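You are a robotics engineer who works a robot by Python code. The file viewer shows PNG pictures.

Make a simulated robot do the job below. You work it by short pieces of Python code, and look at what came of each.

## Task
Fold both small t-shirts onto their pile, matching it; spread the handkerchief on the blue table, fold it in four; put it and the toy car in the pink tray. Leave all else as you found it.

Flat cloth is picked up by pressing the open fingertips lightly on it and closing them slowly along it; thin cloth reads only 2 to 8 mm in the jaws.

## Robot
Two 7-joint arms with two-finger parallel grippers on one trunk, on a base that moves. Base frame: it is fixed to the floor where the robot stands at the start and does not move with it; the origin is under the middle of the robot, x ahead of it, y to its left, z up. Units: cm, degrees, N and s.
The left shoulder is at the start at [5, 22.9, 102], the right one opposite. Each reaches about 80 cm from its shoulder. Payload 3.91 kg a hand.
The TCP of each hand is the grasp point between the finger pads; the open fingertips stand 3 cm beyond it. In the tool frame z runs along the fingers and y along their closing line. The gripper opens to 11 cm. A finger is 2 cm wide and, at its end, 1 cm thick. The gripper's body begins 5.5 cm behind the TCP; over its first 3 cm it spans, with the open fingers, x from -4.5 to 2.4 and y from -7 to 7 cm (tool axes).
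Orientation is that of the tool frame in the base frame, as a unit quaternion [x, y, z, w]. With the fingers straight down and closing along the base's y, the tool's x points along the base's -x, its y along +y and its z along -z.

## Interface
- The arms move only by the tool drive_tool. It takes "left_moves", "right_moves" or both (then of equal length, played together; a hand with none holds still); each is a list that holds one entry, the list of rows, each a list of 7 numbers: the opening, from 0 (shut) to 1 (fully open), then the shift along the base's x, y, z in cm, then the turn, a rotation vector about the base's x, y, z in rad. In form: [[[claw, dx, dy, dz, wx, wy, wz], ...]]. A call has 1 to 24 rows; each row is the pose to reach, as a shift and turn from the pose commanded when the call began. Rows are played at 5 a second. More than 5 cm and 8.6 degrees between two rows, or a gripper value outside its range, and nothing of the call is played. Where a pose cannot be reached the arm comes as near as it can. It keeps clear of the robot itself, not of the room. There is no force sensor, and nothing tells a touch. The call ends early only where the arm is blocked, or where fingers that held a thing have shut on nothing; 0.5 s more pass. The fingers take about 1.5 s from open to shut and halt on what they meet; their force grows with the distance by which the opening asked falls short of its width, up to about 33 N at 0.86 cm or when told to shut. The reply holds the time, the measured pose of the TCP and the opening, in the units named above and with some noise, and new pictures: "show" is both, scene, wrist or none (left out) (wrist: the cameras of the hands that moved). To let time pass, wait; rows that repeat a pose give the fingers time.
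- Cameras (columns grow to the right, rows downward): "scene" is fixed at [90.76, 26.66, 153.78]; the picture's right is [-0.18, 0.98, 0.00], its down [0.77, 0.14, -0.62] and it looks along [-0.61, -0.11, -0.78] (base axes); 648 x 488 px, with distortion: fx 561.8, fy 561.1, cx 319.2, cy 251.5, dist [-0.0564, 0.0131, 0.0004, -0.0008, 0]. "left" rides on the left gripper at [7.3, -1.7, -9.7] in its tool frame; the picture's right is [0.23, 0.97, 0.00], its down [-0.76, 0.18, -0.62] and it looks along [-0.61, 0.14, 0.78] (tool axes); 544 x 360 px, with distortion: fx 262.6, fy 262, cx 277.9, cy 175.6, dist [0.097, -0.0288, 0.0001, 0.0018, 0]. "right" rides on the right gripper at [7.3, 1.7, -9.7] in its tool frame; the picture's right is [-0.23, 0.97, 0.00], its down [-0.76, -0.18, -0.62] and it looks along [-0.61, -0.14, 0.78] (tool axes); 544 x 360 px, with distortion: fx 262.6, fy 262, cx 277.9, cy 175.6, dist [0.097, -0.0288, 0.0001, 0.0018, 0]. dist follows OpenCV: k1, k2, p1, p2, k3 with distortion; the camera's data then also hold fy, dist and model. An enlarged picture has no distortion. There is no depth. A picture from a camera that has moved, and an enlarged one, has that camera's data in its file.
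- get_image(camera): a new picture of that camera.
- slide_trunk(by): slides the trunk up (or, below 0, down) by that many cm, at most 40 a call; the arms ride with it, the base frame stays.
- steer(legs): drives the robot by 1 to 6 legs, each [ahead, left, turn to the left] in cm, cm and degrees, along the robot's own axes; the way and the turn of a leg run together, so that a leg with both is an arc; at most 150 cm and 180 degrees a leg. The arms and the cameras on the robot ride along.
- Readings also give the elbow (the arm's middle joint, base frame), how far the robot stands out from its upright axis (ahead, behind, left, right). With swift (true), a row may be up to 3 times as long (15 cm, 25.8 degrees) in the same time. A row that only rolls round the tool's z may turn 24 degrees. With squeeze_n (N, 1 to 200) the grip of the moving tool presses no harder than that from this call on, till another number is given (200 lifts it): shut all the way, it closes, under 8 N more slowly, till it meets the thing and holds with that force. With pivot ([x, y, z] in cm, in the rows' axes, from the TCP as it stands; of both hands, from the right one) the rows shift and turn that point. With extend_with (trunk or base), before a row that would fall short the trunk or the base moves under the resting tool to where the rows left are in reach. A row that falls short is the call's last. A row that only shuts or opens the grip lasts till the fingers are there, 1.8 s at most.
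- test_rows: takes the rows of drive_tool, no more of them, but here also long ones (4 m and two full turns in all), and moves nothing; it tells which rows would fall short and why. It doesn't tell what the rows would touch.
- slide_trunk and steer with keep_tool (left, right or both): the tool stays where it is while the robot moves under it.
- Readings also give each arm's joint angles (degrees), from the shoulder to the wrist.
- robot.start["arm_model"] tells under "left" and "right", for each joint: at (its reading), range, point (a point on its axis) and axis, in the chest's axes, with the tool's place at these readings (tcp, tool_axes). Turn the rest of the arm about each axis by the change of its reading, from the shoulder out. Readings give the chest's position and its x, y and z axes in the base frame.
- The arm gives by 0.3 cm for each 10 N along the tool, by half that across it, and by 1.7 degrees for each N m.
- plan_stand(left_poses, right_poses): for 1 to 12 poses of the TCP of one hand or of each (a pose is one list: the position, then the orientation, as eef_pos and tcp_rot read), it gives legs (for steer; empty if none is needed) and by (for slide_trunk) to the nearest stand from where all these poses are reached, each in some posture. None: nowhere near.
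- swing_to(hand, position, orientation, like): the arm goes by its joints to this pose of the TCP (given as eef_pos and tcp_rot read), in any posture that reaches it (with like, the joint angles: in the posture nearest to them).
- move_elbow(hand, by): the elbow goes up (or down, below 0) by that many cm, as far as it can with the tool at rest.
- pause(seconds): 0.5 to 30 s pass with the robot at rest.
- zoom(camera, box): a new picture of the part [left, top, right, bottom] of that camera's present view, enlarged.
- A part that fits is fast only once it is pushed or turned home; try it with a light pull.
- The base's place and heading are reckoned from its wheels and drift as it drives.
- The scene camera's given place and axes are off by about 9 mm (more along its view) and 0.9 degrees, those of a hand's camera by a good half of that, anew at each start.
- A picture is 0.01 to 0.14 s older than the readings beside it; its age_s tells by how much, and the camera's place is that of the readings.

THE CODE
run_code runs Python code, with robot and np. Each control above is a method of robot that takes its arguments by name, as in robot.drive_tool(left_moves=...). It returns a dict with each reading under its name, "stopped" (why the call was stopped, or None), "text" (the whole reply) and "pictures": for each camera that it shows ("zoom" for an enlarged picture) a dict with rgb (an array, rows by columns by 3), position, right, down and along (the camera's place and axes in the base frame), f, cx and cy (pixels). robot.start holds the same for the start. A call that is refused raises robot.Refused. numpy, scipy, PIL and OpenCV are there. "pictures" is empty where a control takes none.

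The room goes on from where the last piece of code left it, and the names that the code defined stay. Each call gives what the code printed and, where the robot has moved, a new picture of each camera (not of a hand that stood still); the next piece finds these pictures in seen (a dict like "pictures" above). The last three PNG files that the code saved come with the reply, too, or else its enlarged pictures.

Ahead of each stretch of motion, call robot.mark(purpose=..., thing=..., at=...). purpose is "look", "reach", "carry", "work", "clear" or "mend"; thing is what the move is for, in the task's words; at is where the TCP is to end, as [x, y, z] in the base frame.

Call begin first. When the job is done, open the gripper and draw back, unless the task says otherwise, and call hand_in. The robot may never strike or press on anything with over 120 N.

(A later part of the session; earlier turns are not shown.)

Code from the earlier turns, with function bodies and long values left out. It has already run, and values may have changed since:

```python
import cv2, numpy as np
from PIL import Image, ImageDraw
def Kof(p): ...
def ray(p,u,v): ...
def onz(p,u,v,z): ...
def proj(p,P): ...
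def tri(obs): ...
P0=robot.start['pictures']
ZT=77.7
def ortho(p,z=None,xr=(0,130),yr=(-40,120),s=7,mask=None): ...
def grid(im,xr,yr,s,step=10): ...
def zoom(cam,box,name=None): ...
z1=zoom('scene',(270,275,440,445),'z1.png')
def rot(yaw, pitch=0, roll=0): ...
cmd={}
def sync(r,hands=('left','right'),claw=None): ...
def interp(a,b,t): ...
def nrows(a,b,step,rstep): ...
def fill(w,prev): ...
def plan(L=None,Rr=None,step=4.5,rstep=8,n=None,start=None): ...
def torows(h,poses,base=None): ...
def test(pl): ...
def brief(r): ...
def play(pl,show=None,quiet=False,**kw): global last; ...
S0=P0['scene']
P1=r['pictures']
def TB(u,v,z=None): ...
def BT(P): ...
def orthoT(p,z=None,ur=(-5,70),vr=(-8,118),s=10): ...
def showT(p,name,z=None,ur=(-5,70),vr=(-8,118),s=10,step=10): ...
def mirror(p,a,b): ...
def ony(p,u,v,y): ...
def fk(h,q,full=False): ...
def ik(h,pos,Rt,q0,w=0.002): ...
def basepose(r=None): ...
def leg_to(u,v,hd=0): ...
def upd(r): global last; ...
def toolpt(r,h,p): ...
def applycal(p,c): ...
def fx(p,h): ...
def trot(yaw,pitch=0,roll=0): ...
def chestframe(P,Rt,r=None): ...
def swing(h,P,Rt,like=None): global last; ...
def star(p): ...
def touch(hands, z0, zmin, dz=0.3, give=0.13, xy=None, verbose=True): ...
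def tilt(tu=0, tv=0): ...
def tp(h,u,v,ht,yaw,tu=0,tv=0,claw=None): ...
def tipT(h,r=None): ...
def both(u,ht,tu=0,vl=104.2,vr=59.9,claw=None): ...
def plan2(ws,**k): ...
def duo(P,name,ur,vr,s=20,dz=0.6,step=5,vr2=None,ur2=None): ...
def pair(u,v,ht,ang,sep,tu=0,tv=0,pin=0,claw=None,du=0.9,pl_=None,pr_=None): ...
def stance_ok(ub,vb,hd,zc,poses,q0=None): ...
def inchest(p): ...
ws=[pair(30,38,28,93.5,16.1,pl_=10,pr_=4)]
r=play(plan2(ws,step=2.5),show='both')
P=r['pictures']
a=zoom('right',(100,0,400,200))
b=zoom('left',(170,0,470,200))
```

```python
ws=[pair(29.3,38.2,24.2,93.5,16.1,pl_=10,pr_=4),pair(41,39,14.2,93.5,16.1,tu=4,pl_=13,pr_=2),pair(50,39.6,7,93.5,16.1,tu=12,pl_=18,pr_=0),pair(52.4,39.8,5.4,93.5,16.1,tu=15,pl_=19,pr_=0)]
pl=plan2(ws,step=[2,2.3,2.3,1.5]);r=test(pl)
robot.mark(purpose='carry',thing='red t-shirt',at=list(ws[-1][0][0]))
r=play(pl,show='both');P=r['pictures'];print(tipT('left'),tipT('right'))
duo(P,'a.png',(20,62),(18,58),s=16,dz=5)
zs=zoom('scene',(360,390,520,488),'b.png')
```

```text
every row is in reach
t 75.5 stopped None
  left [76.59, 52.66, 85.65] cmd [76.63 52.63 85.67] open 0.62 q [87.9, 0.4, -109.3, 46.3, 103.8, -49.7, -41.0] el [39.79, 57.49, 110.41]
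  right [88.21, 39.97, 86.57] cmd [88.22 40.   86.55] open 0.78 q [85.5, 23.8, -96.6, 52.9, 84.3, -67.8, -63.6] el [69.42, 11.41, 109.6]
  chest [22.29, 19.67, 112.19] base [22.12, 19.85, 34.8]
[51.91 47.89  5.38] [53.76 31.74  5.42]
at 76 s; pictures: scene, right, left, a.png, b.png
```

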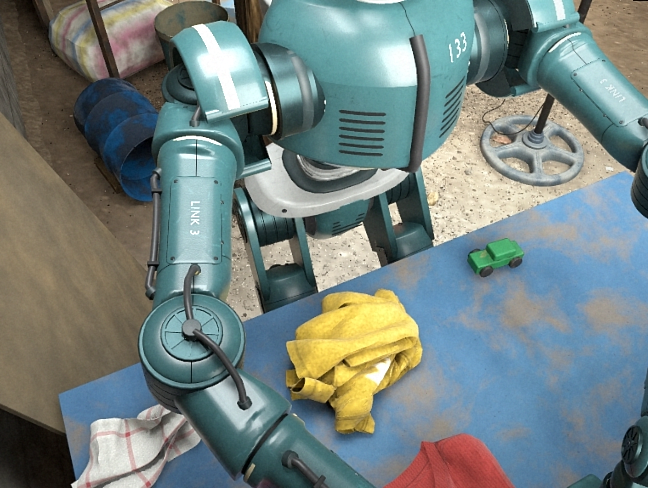

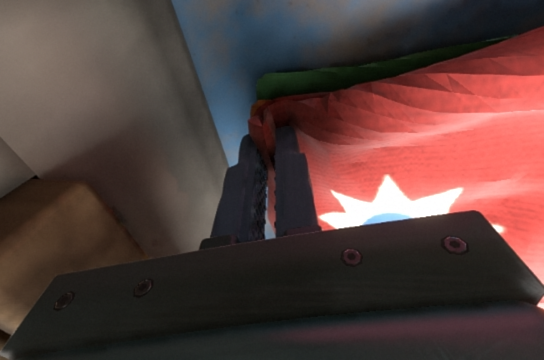

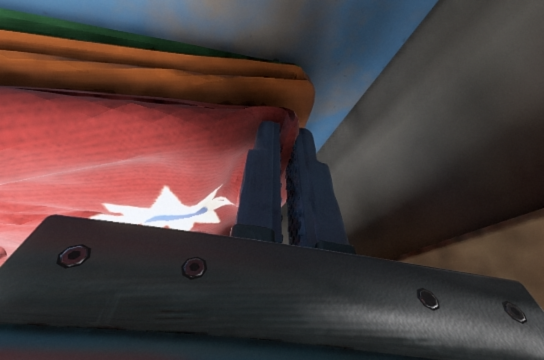

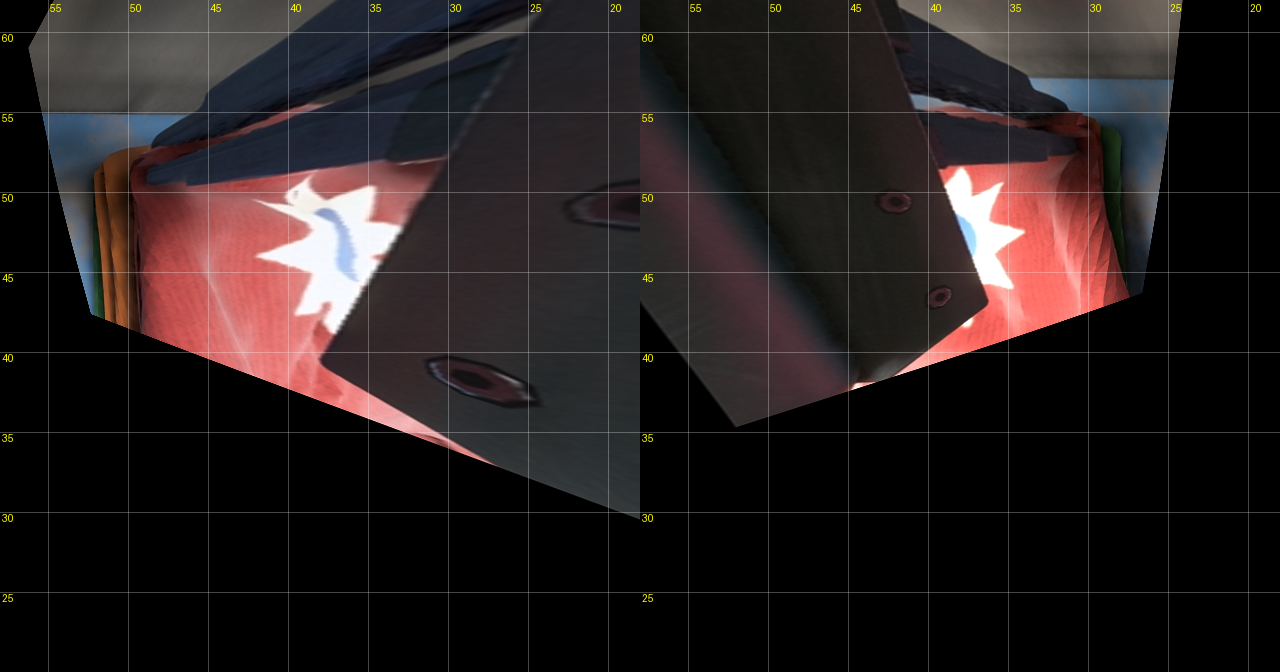

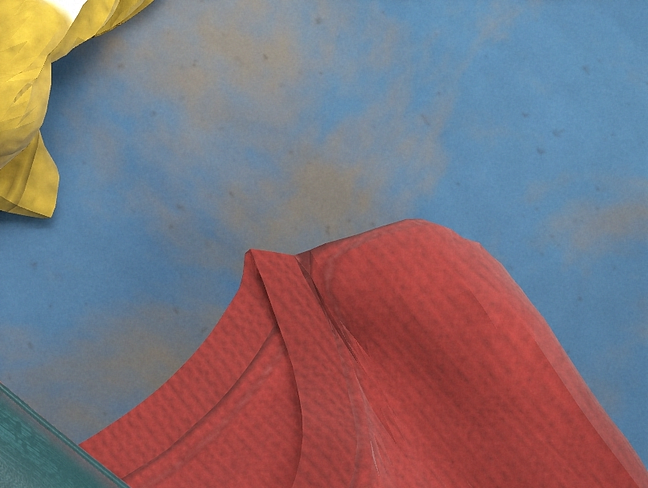

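```python
k=dict(tu=15,pl_=19,pr_=0)
ws=[pair(52.7,39.8,5.6,93.5,16.1,claw=0.22,**k),pair(53,39.8,10,93.5,16.6,claw=0.25,**k)]
ws.append((tp('left',36,54,24,-88,5,-5,0.6),tp('right',36,24,24,90,5,0,0.6)))
robot.mark(purpose='clear',thing='red t-shirt',at=list(ws[-1][0][0]))
r=play(plan2(ws,step=[2,2,4]),show='both');P=r['pictures']
duo(P,'a.png',(20,62),(18,58),s=16,dz=5)
```

```text
t 78.8 stopped None
  left [60.98, 47.97, 104.54] cmd [ 61.01  48.   104.53] open 6.62 q [117.6, 15.7, -106.7, 86.7, 114.5, -77.0, -20.7] el [32.0, 62.18, 125.71]
  right [78.86, 23.59, 105.25] cmd [ 78.84  23.55 105.24] open 6.6 q [107.8, 54.4, -92.5, 94.9, 98.3, -97.2, -50.7] el [68.49, -5.38, 118.1]
  chest [22.29, 19.66, 112.16] base [22.12, 19.85, 34.8]
at 79 s; pictures: scene, right, left, a.png
```

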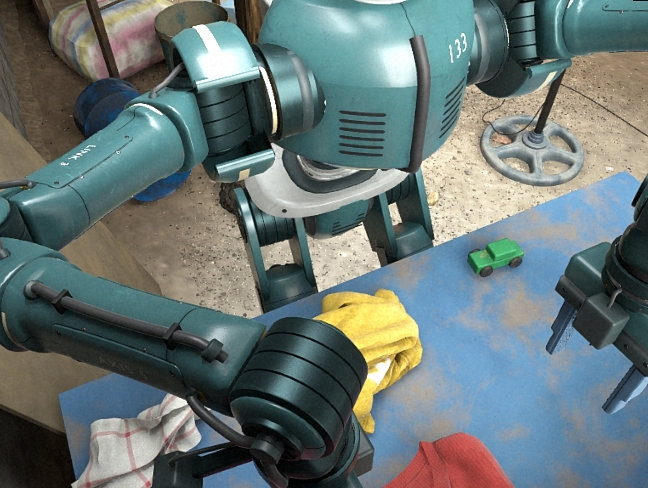

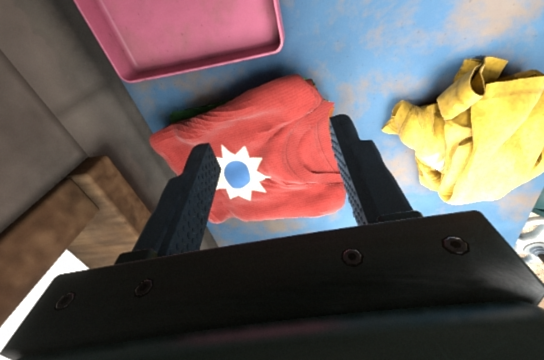

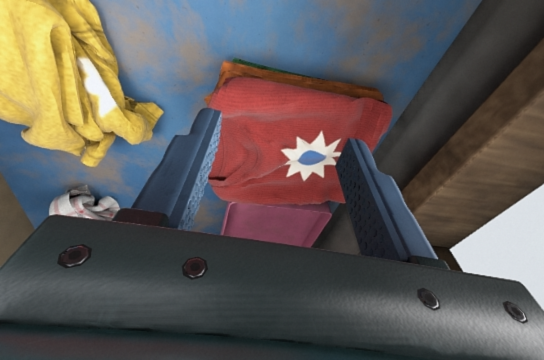

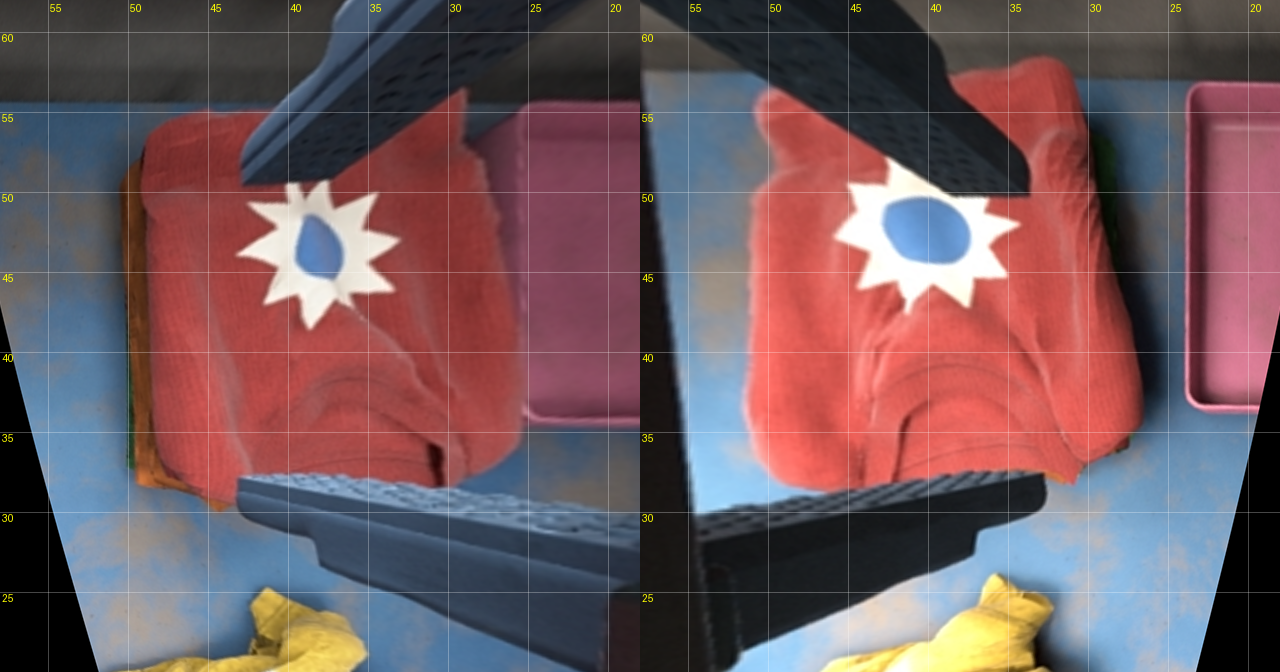

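```python
a=zoom('left',(190,50,410,215));b=zoom('right',(140,65,360,230))
Image.fromarray(np.hstack([a['rgb'],b['rgb']])).save('a.png')
YL=zoom('left',(0,0,200,180),'b.png');YR=zoom('right',(375,45,544,215),'c.png')
```

```text
at 79 s; pictures: a.png, b.png, c.png
```

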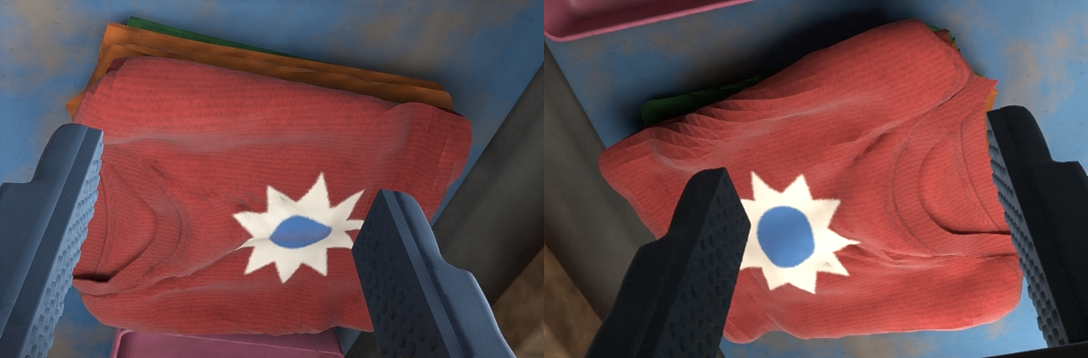

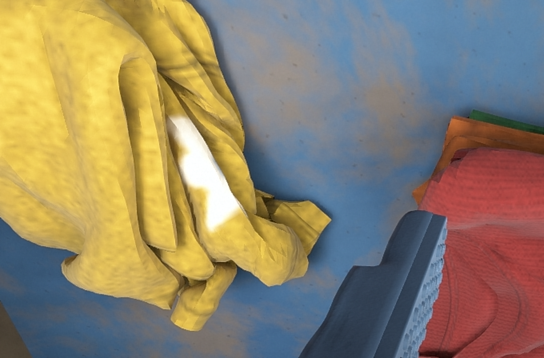

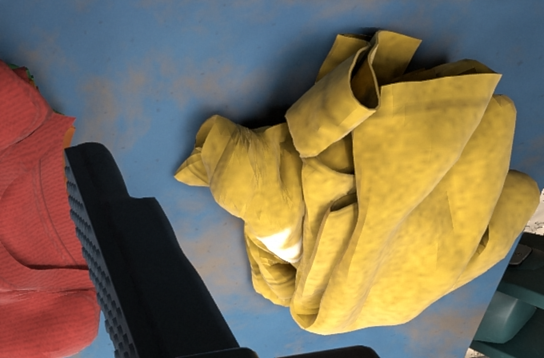

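```python
def mosaic(cam,box,nx,ny,name=None):
    # sharp large picture put together from enlarged tiles (all share one pinhole model)
    l,t,r_,b=box;tiles=[]
    for j in range(ny):
        for i in range(nx):
            tiles.append(zoom(cam,(l+(r_-l)*i/nx,t+(b-t)*j/ny,l+(r_-l)*(i+1)/nx,t+(b-t)*(j+1)/ny)))
    f=np.mean([z['f'] for z in tiles])
    ext=np.array([[(-z['cx'])/z['f'],(-z['cy'])/z['f'],(z['rgb'].shape[1]-z['cx'])/z['f'],(z['rgb'].shape[0]-z['cy'])/z['f']] for z in tiles])
    x0,y0=ext[:,0].min(),ext[:,1].min();x1,y1=ext[:,2].max(),ext[:,3].max()
    f=min(f,1500/(x1-x0),1200/(y1-y0))
    W,H=int((x1-x0)*f),int((y1-y0)*f);out=np.zeros((H,W,3),np.uint8)
    for z in tiles:
        s=f/z['f'];M=np.array([[s,0,-z['cx']*s-x0*f],[0,s,-z['cy']*s-y0*f]])
        w=cv2.warpAffine(z['rgb'],M,(W,H),flags=cv2.INTER_CUBIC,borderMode=cv2.BORDER_REPLICATE);m=cv2.warpAffine(np.ones(z['rgb'].shape[:2],np.uint8),M,(W,H),flags=cv2.INTER_NEAREST)
        m=cv2.dilate(m,np.ones((3,3),np.uint8));out[m>0]=w[m>0]
    p={k:v for k,v in tiles[0].items()};p.update(rgb=out,f=f,cx=-x0*f,cy=-y0*f);p.pop('fy',None)
    if name: Image.fromarray(out).save(name)
    return p
YR=mosaic('right',(380,50,544,210),2,3,'a.png')
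YL=mosaic('left',(0,0,180,175),2,3,'b.png')
Image.fromarray(z1['rgb']).resize((1296,976),Image.LANCZOS).save('c.png')
```

```text
at 79 s; pictures: a.png, b.png, c.png
```

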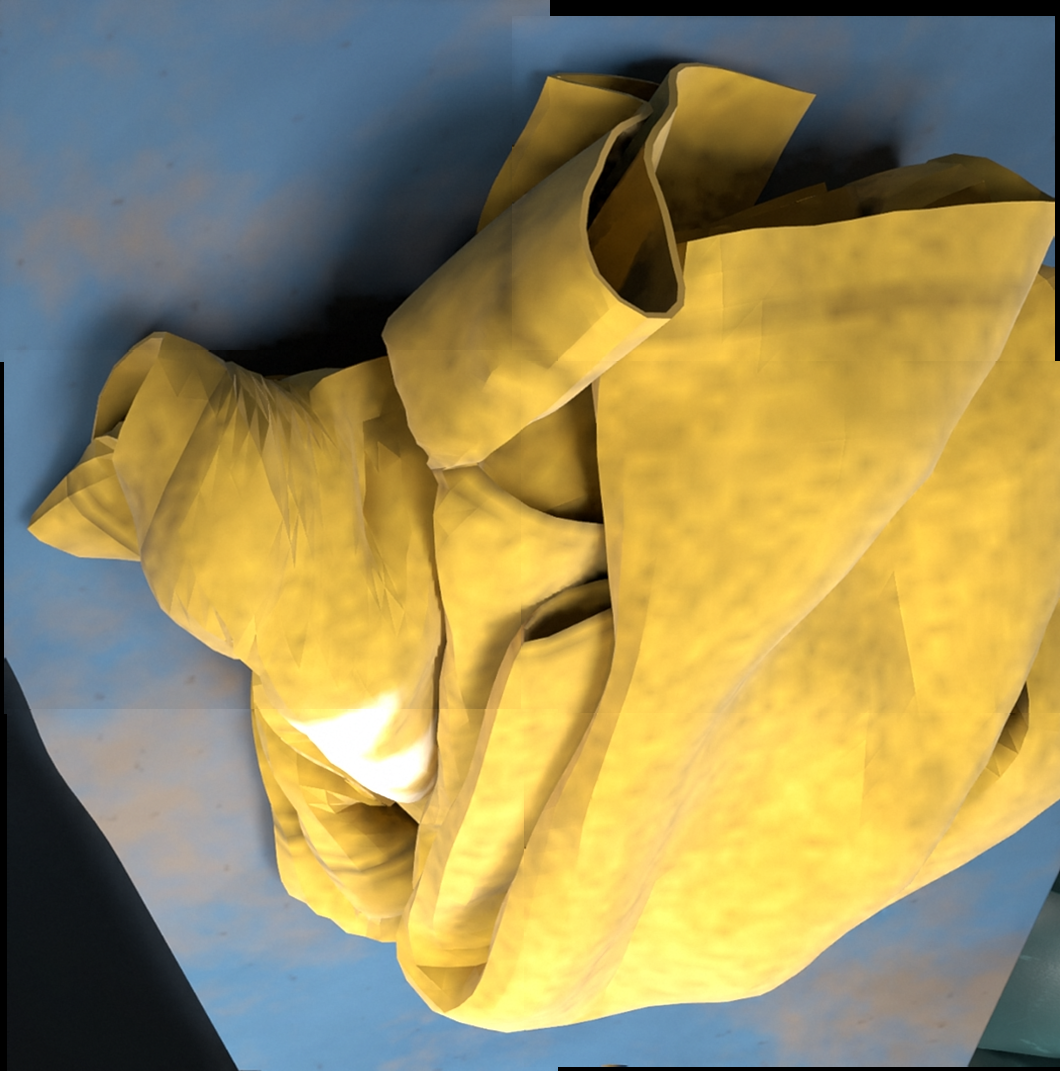

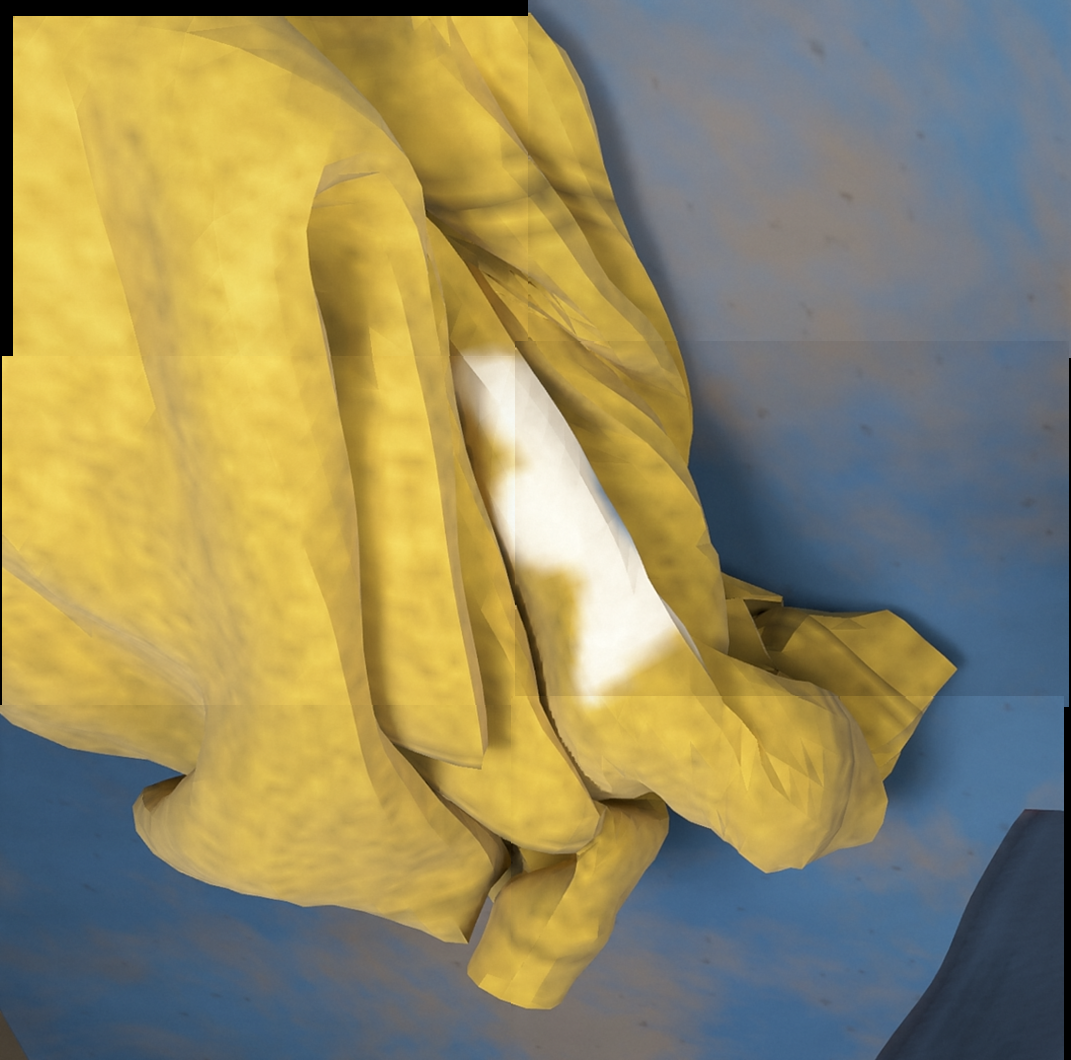

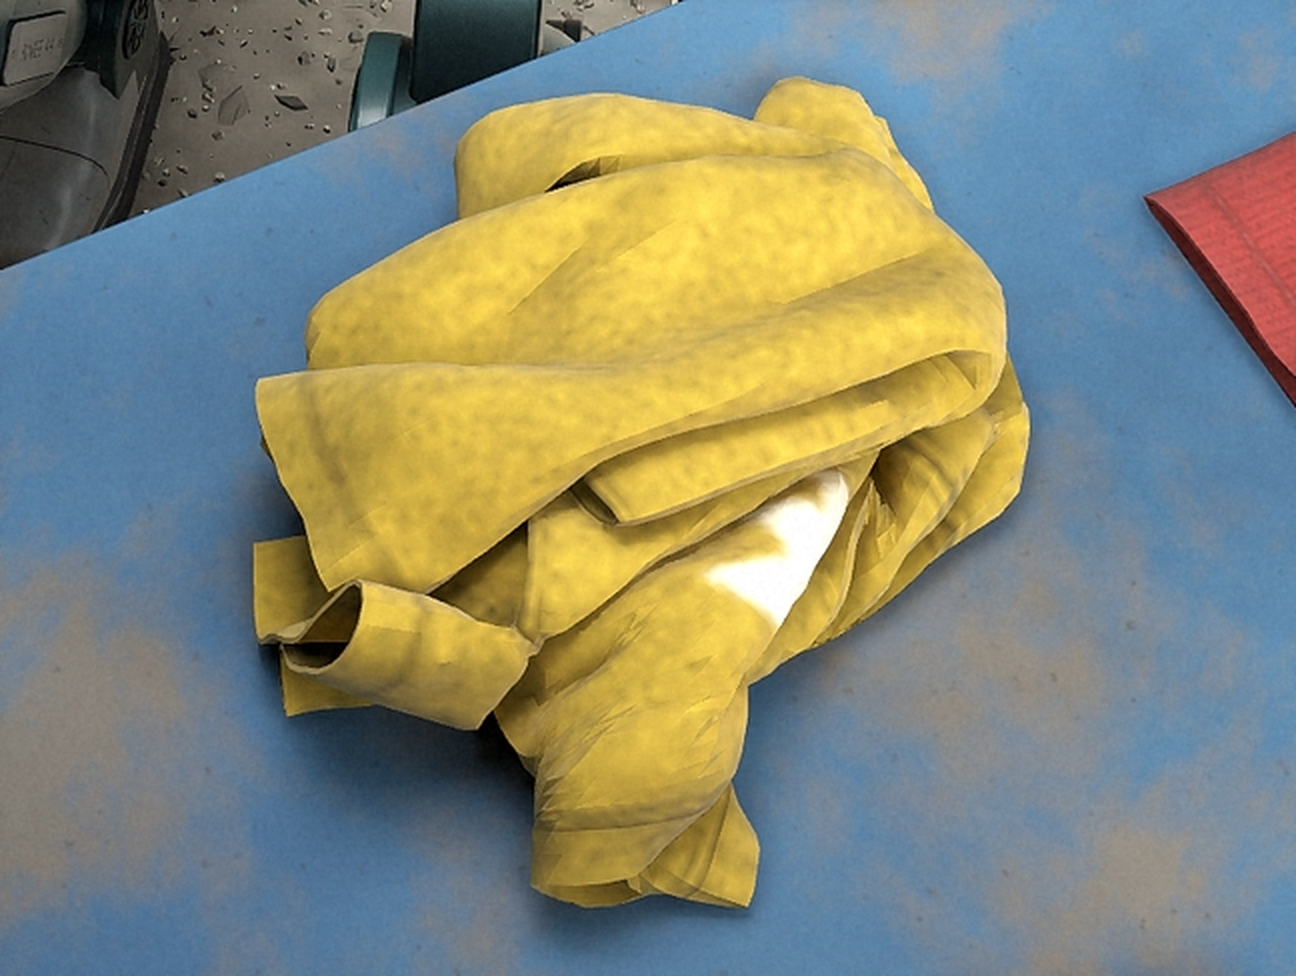

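```python
def T3(obs):
    X,e=tri(obs);t=BT(X);t[2]-=ZT;return t.round(1),np.round(e,2)
yr_=fx(YR,'right');yl_=fx(YL,'left')
def s1(x,y): return (z1,x/2,y/2)
F={'neckpt':[s1(752,906),(yr_,28,530),(yl_,958,668)],
   'A':[s1(618,523),(yr_,524,640),(yl_,482,768)],
   'B':[s1(258,379),(yr_,1056,202),(yl_,140,795)],
   'flapfar':[s1(328,588),(yr_,680,245),(yl_,468,942)],
   'armpit':[s1(535,642),(yr_,436,468),(yl_,600,805)],
   'sleevetip1':[s1(253,542),(yr_,815,95)],
   'sleevetip2':[s1(287,715),(yr_,548,75)],
   'startip':[s1(707,574),(yr_,396,692),(yl_,592,700)]}
for k,o in F.items(): print(k,T3(o),'|',T3(o[:2])[0],T3(o[1:])[0] if len(o)>2 else '')
```

```text
neckpt (array([24.8, 38.6,  0.9]), array([0.24, 0.35, 0.41])) | [25.3 38.1  2.1] [24.8 38.7  1. ]
A (array([17.4, 38.6,  7.3]), array([0.23, 0.32, 0.22])) | [17.9 38.2  8. ] [17.5 38.8  7.3]
B (array([ 8.4, 33.3,  3.6]), array([0.45, 0.53, 0.24])) | [ 9.2 32.8  4.8] [ 8.6 33.6  3.8]
flapfar (array([15.2, 32.1,  5.5]), array([0.32, 0.47, 0.28])) | [16.  31.7  6.6] [15.4 32.3  5.6]
armpit (array([18.3, 36.1,  4.8]), array([0.3 , 0.41, 0.29])) | [19.  35.5  6.1] [18.4 36.3  4.9]
sleevetip1 (array([12.3, 31.2,  2.7]), array([0.35, 0.35])) | [12.3 31.2  2.7] 
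sleevetip2 (array([16.7, 30. ,  2.7]), array([0.25, 0.25])) | [16.7 30.   2.7] 
startip (array([19.2, 40.1,  6.5]), array([0.2 , 0.26, 0.15])) | [19.6 39.7  7.1] [19.3 40.2  6.5]
at 79 s; pictures: none, as the robot has not moved
```

```python
print(T3([(P0['right'],296,32),(P1['right'],294,49)]))
def edgeplane(p,a,b):
    o,r1=ray(p,*a);_,r2=ray(p,*b);n=np.cross(r1,r2);n/=np.linalg.norm(n);return n,n@o
def line2(e1,e2,obs):
    out=[]
    for o in obs:
        oo,rr=ray(*o);t=(e2[1]-e2[0]@oo)/(e2[0]@rr);out.append(BT(oo+t*rr).round(0))
    return out
eR=edgeplane(P1['right'],(243,162),(206,247));eS=edgeplane(S0,(0,406),(65,434))
print('far edge',line2(eS,eR,[(S0,0,406),(S0,65,434)]),line2(eR,eS,[(P1['right'],243,162),(P1['right'],206,247),(P1['right'],290,55)]))
for uv in((0,125),(45,150),(140,265),(160,285),(180,345)): print(uv,BT(onz(S0,*uv,0)).round(0))
for uv in((268,0),(294,49),(267,117)): print(uv,BT(onz(P1['right'],*uv,0)).round(0))
Image.fromarray(np.hstack([P0['right']['rgb'],P1['right']['rgb']])).save('a.png')
```

```text
(array([  3.6,  16.5, -72.2]), array([0.01, 0.01]))
far edge [array([ 5., -4., 88.]), array([ 5., -1., 74.])] [array([ 5., -2., 78.]), array([  5.,  -7., 101.]), array([ 4., 14., 11.])]
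(0, 125) [-188.  -23.    0.]
(45, 150) [-162.   -7.    0.]
(140, 265) [-85.  14.   0.]
(160, 285) [-74.  18.   0.]
(180, 345) [-49.  18.  -0.]
(268, 0) [-16.  17.   0.]
(294, 49) [ 5. 16.  0.]
(267, 117) [ 24. -13.   0.]
at 79 s; pictures: a.png
```

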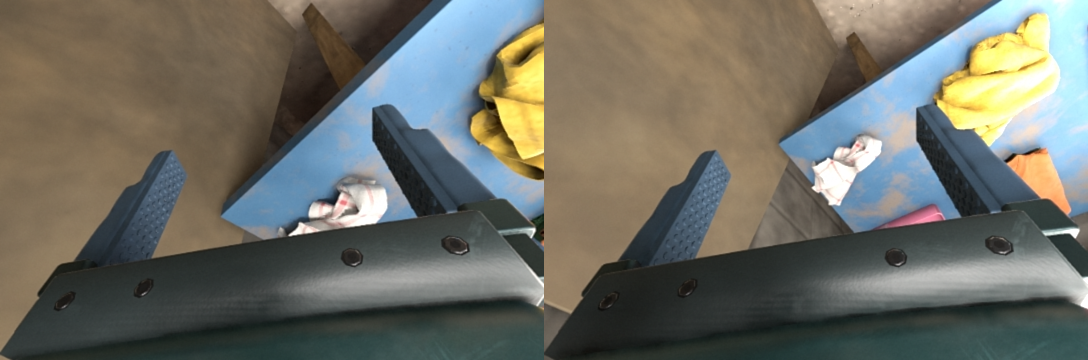

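```python
robot.mark(purpose='reach',thing='yellow t-shirt',at=list(TB(8,24,90)))
r=robot.steer(legs=[leg_to(-31,58,0)]);upd(r)
print(tipT('left'),tipT('right'))
wr=[tp('right',9,24,18,30,0,25,0.45),tp('right',9,26,8.5,0,0,48,0.45)]
wl=[tp('left',17,60,24,-90,0,-5,0.45),tp('left',15,58,22,-90,0,-5,0.45)]
pl=plan(L=wl,Rr=wr,step=3.5);r=test(pl)
```

```text
t 80.6 stopped None
  left [43.06, 40.75, 104.52] cmd [ 43.06  40.75 104.52] open 6.62 q [117.6, 15.8, -106.7, 86.6, 114.5, -77.0, -20.8] el [13.83, 54.31, 125.7]
  right [61.44, 16.67, 105.23] cmd [ 61.44  16.67 105.23] open 6.6 q [107.8, 54.5, -92.5, 94.9, 98.3, -97.2, -50.7] el [51.79, -12.5, 118.09]
  chest [5.01, 11.55, 112.13] base [5.32, 11.46, 35.8]
  base in table frame [-30.8  57.5] -0.3
[17.24 58.71 23.99] [17.88 28.7  23.99]
every row is in reach
at 81 s; pictures: scene, right, left
```

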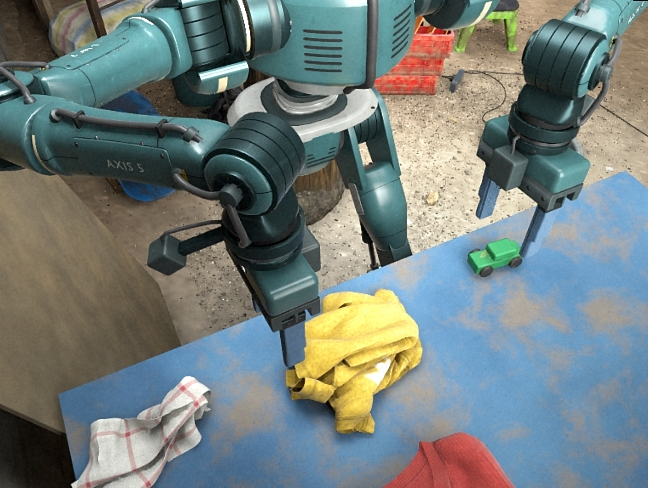

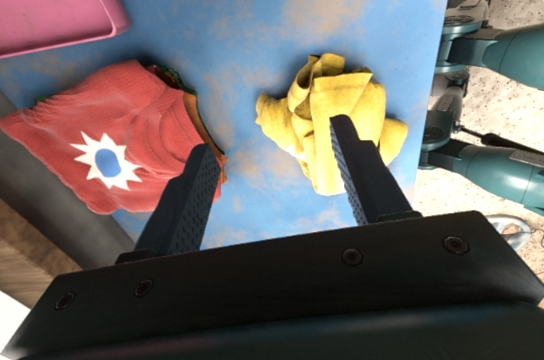

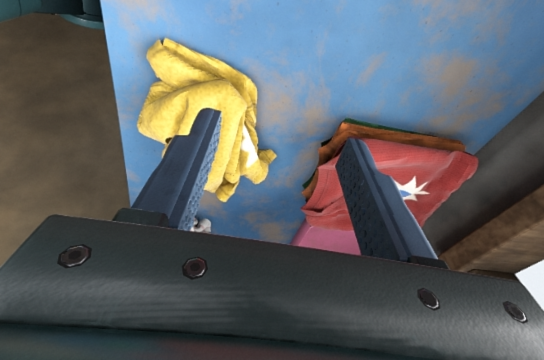

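```python
YR2=mosaic('right',(290,45,400,135),1,1)
robot.mark(purpose='reach',thing='yellow t-shirt',at=list(wr[-1][0]))
r=play(plan(Rr=wr,step=3.5),show='both');P=r['pictures']
YR3=mosaic('right',(170,30,450,220),2,2,'a.png')
Image.fromarray(YR2['rgb']).save('b.png')
```

```text
t 83.9 stopped None
  left [43.02, 40.73, 104.5] cmd [ 43.06  40.75 104.52] open 6.62 q [117.6, 15.8, -106.7, 86.6, 114.5, -77.0, -20.8] el [13.69, 54.29, 125.71]
  right [57.44, 7.59, 88.7] cmd [57.37  7.61 88.76] open 5.1 q [85.0, 80.3, -103.6, 94.1, 138.8, -67.2, -4.9] el [45.91, -24.41, 111.0]
  chest [4.98, 11.54, 112.1] base [5.27, 11.44, 35.8]
at 84 s; pictures: scene, right, a.png, b.png
```

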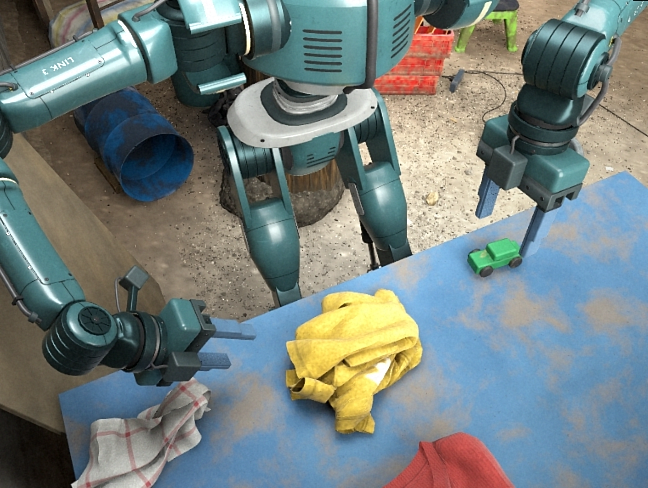

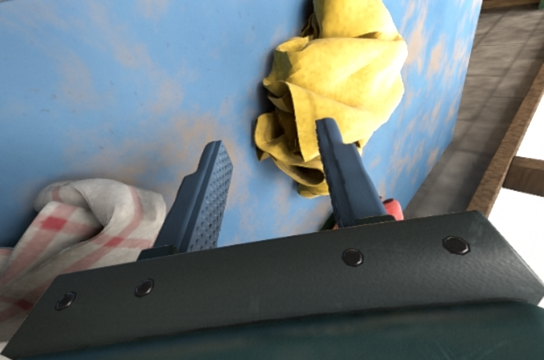

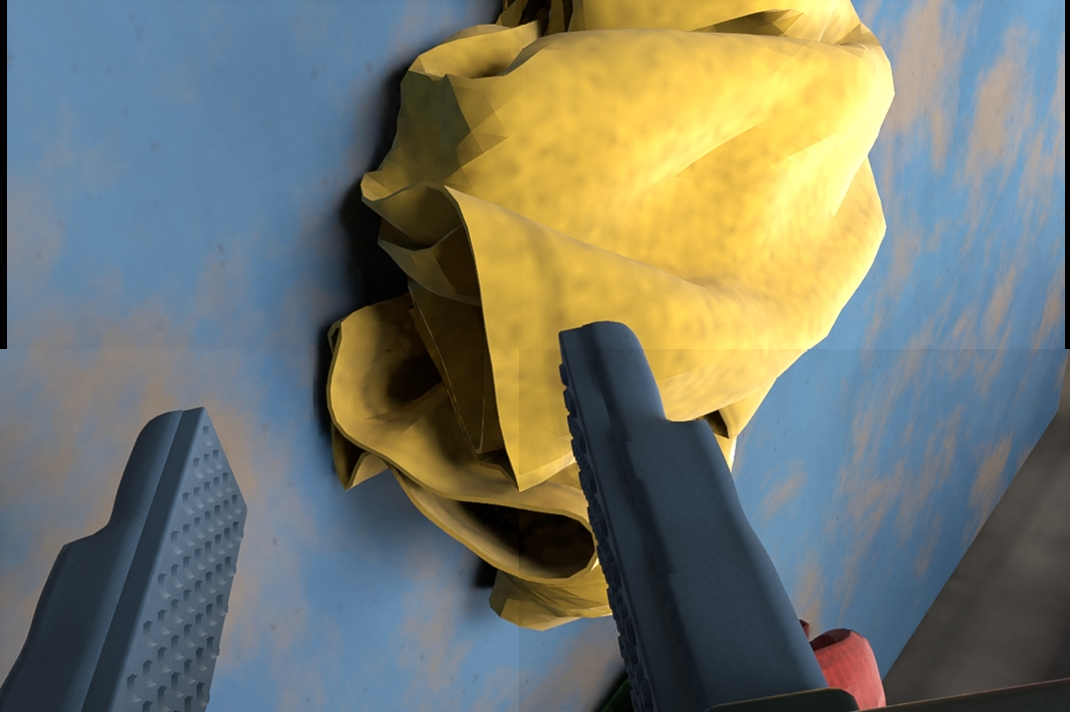

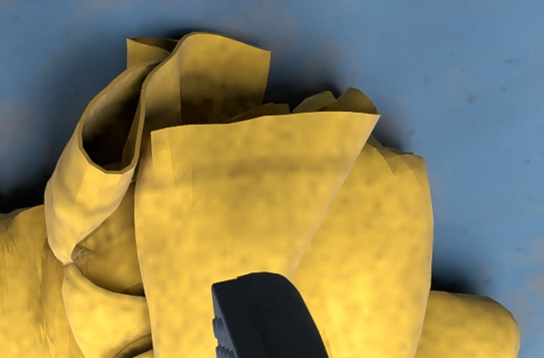

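```python
YR4=mosaic('right',(245,60,335,185),2,3)
im=YR4['rgb'].astype(float)/255
Image.fromarray((im**0.55*255).astype(np.uint8)).save('a.png')
zs=mosaic('scene',(280,325,370,410),2,2)
Image.fromarray(((zs['rgb']/255.)**0.7*255).astype(np.uint8)).save('b.png')
```

```text
at 84 s; pictures: a.png, b.png
```

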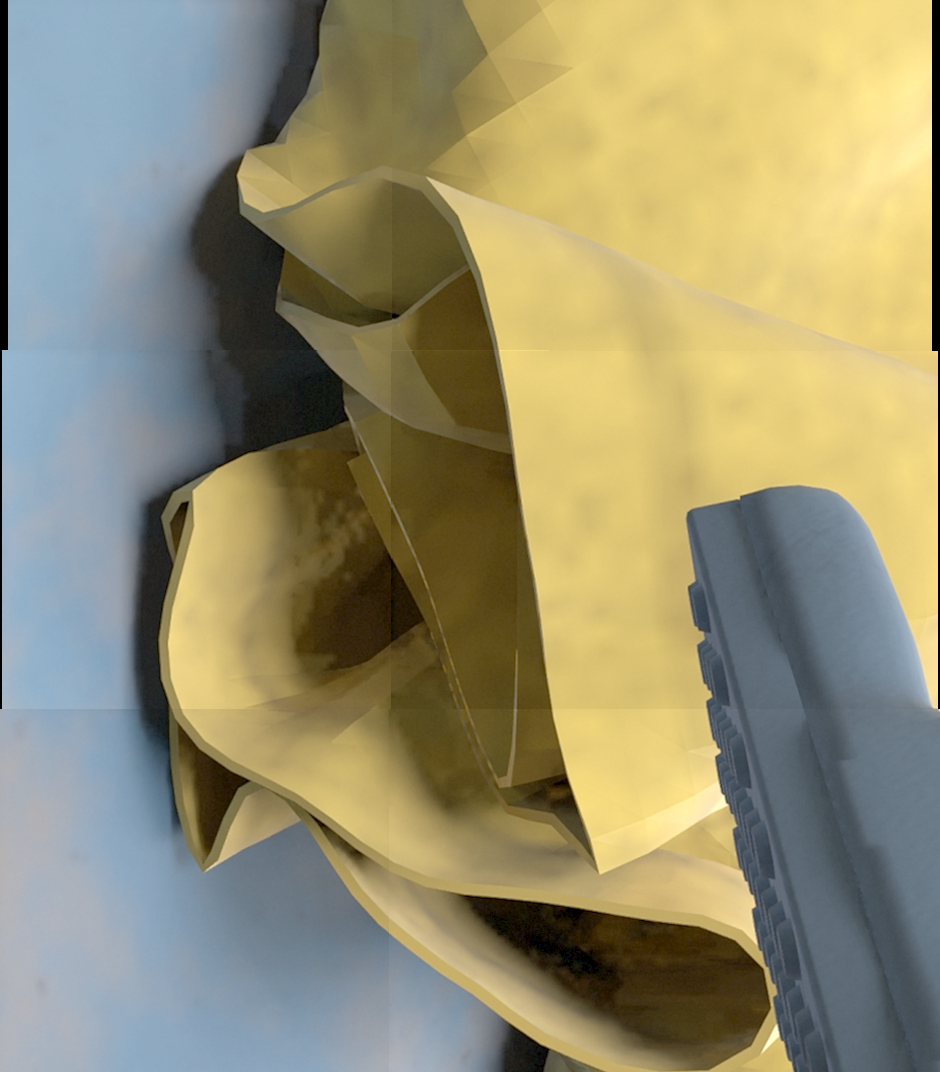

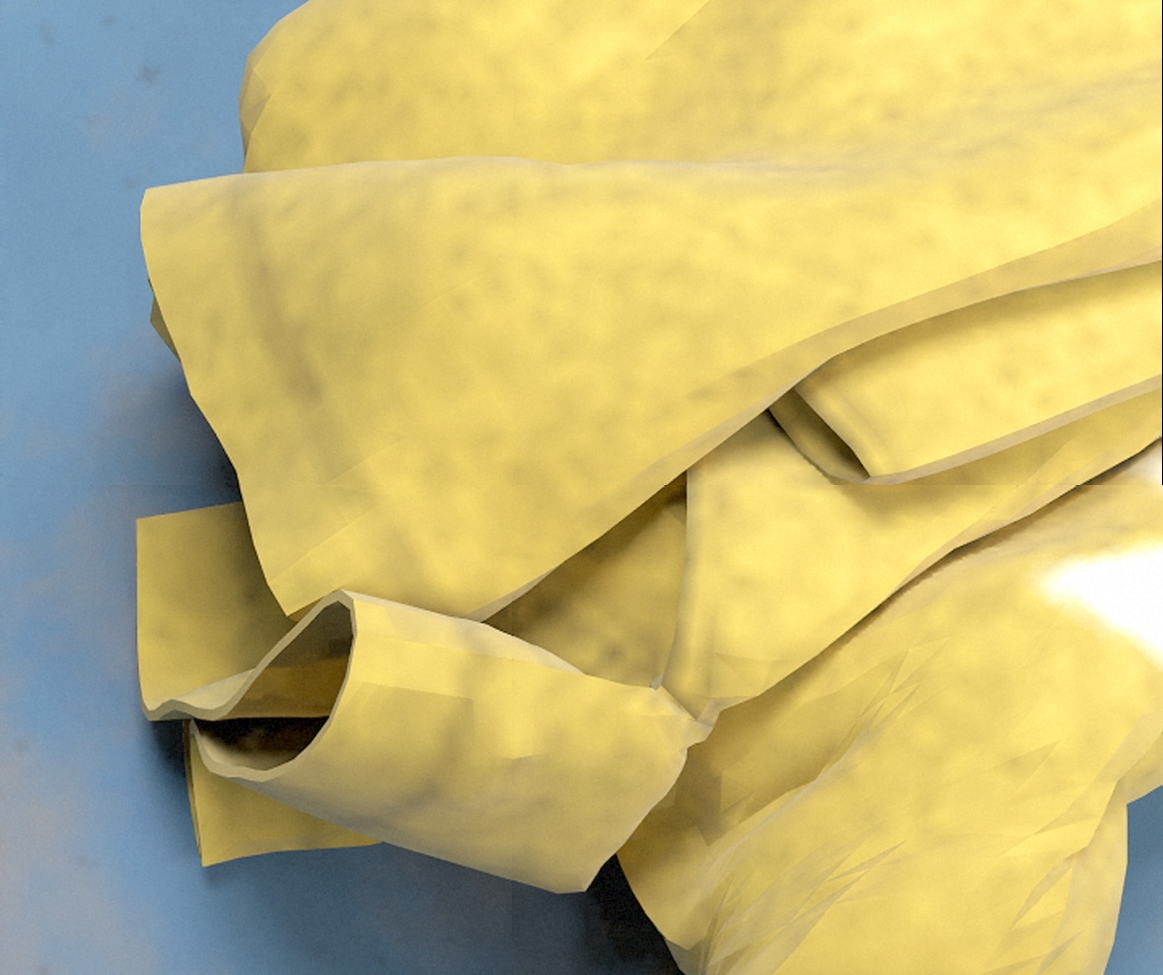

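```python
YL2=mosaic('left',(125,25,290,150),2,2,'a.png')
zs2=mosaic('scene',(340,280,430,400),2,3,'b.png')
```

```text
at 84 s; pictures: a.png, b.png
```

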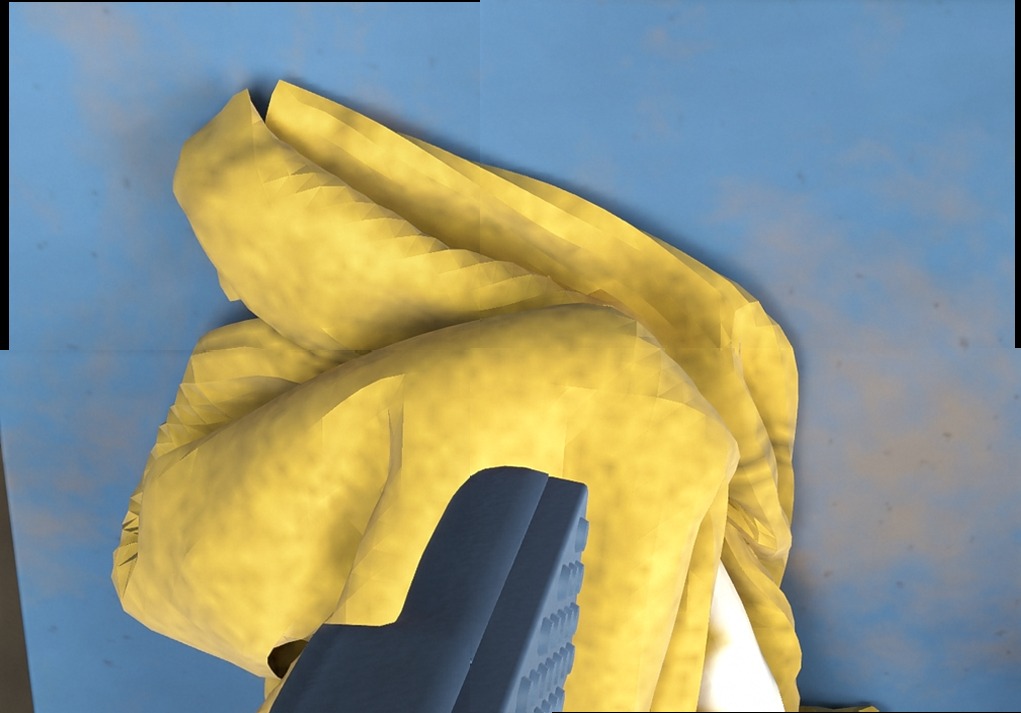

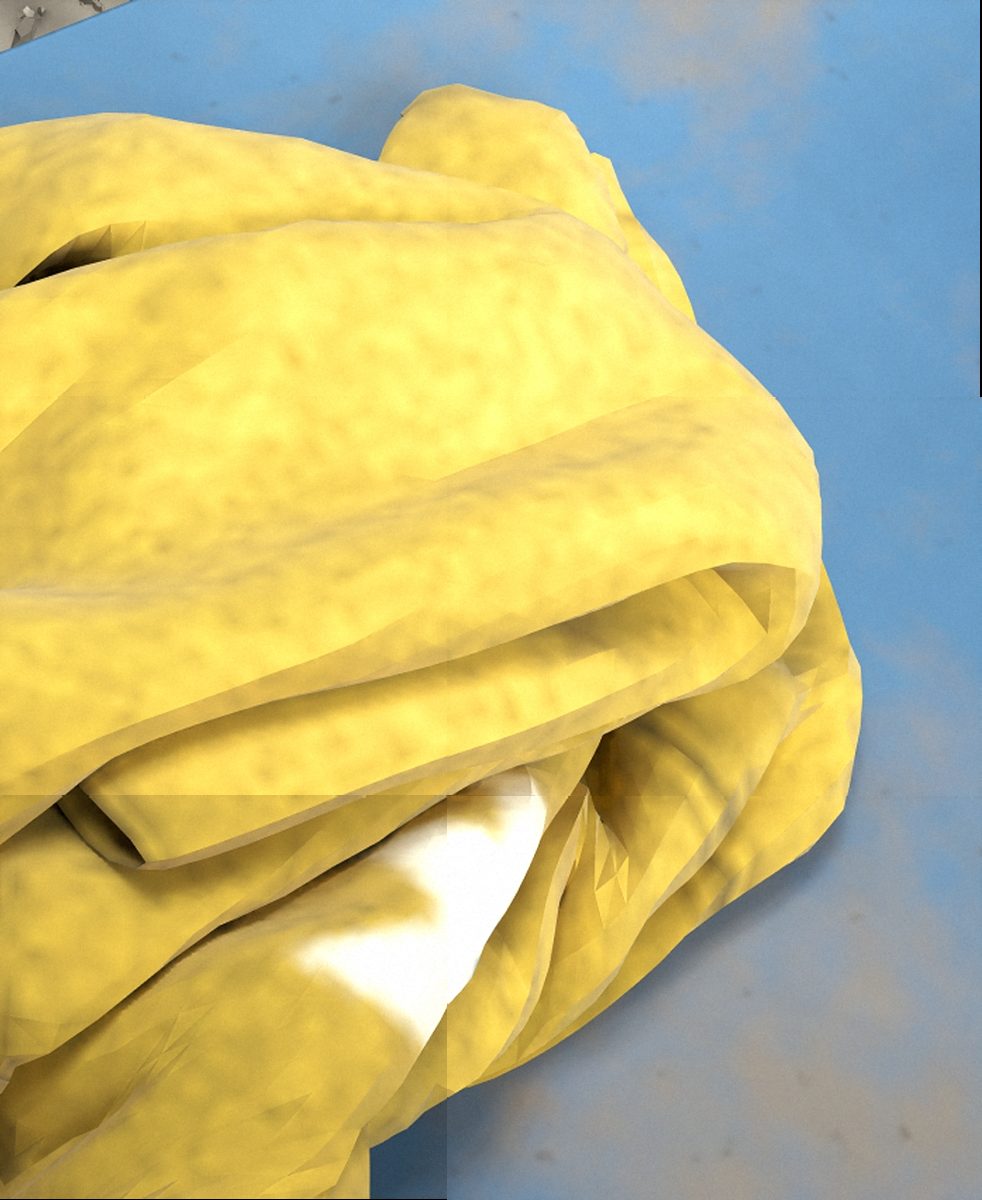

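```python
def enh(rgb,lo=1,hi=99.5):
    g=cv2.cvtColor(rgb,cv2.COLOR_RGB2LAB);cl=cv2.createCLAHE(3.0,(4,4));g[...,0]=cl.apply(g[...,0]);return cv2.cvtColor(g,cv2.COLOR_LAB2RGB)
zs3=mosaic('scene',(345,340,430,440),2,3)
Image.fromarray(enh(zs3['rgb'])).save('a.png')
YL3=mosaic('left',(215,70,285,190),1,3)
Image.fromarray(enh(YL3['rgb'])).save('b.png')
print(T3([(zs2,748,868),(fx(YL,'left'),598,200)]),T3([(zs2,735,805),(fx(YL,'left'),530,190)]),T3([(zs2,862,665),(fx(YL2,'left'),757,303)]))
print(T3([(S0,392,291),(fx(YL2,'left'),248,90)]))
```

```text
(array([18.8, 47.8,  1.9]), array([0.09, 0.09])) (array([18. , 48. ,  2.5]), array([0.15, 0.15])) (array([16.7, 51.3,  1.6]), array([0.05, 0.05]))
(array([ 5.6, 52.6,  0.8]), array([0.15, 0.15]))
at 84 s; pictures: a.png, b.png
```

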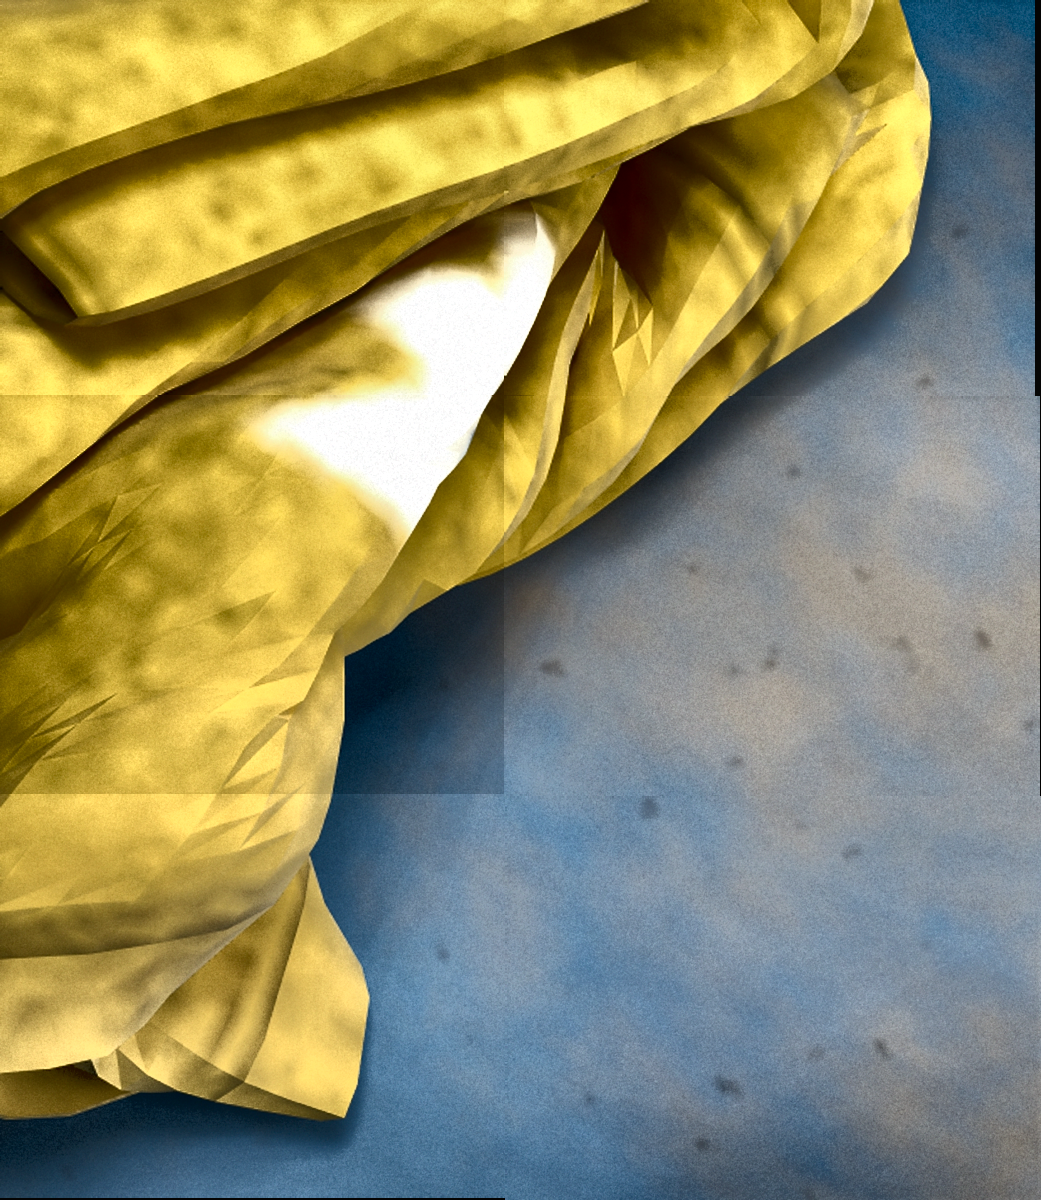

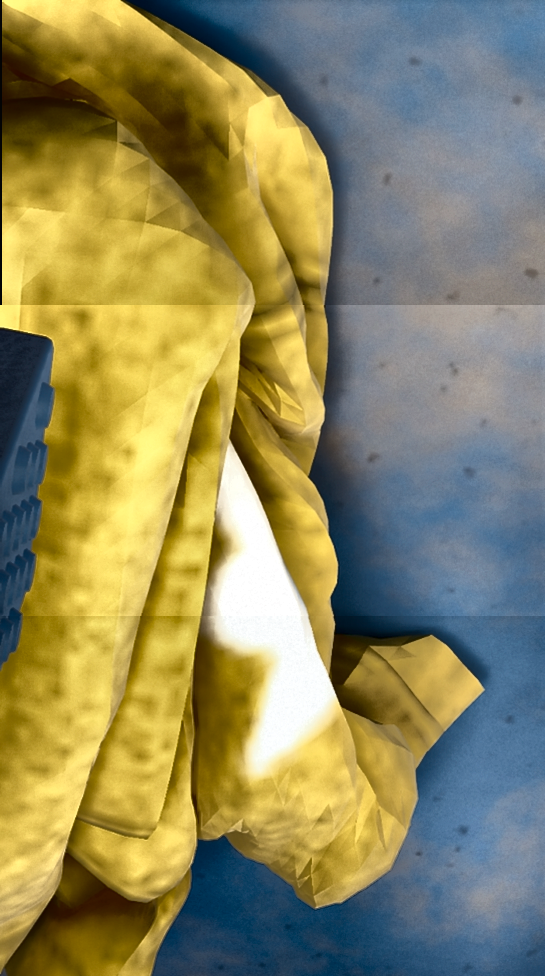

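```python
wr=[tp('right',13,29,17,-15,0,25,0.35),tp('right',20,44,15,-55,-8,5,0.3),tp('right',21,48.3,8,-70,-14,-3,0.26)]
wl=[tp('left',16,68,27,-90,0,-10,0.6),tp('left',14,80,29,-90,0,-20,0.6),tp('left',14,82,29,-90,0,-25,0.6)]
pl=plan(L=wl,Rr=wr,step=[3.5,3.5,3]);r=robot.test_rows(**{h+'_moves':[torows(h,pl[h])] for h in pl});print(r['text'])
if 'every row' in r['text']:
    robot.mark(purpose='reach',thing='yellow t-shirt',at=list(wr[-1][0]))
    r=play(pl,show='both');P=r['pictures']
    YR5=mosaic('right',(170,40,400,230),2,2,'a.png')
```

```text
every row is in reach
t 87.5 stopped None
  left [26.35, 58.59, 109.26] cmd [ 26.35  58.63 109.27] open 6.62 q [118.0, 61.0, -101.0, 96.4, 125.0, -86.8, -52.5] el [-7.61, 62.99, 119.68]
  right [53.18, 35.04, 89.15] cmd [53.1  35.05 89.16] open 2.9 q [96.0, 12.4, -111.7, 61.1, 113.1, -87.3, 114.1] el [50.09, 9.99, 114.7]
  chest [4.98, 11.53, 112.21] base [5.27, 11.44, 35.8]
at 88 s; pictures: scene, right, left, a.png
```

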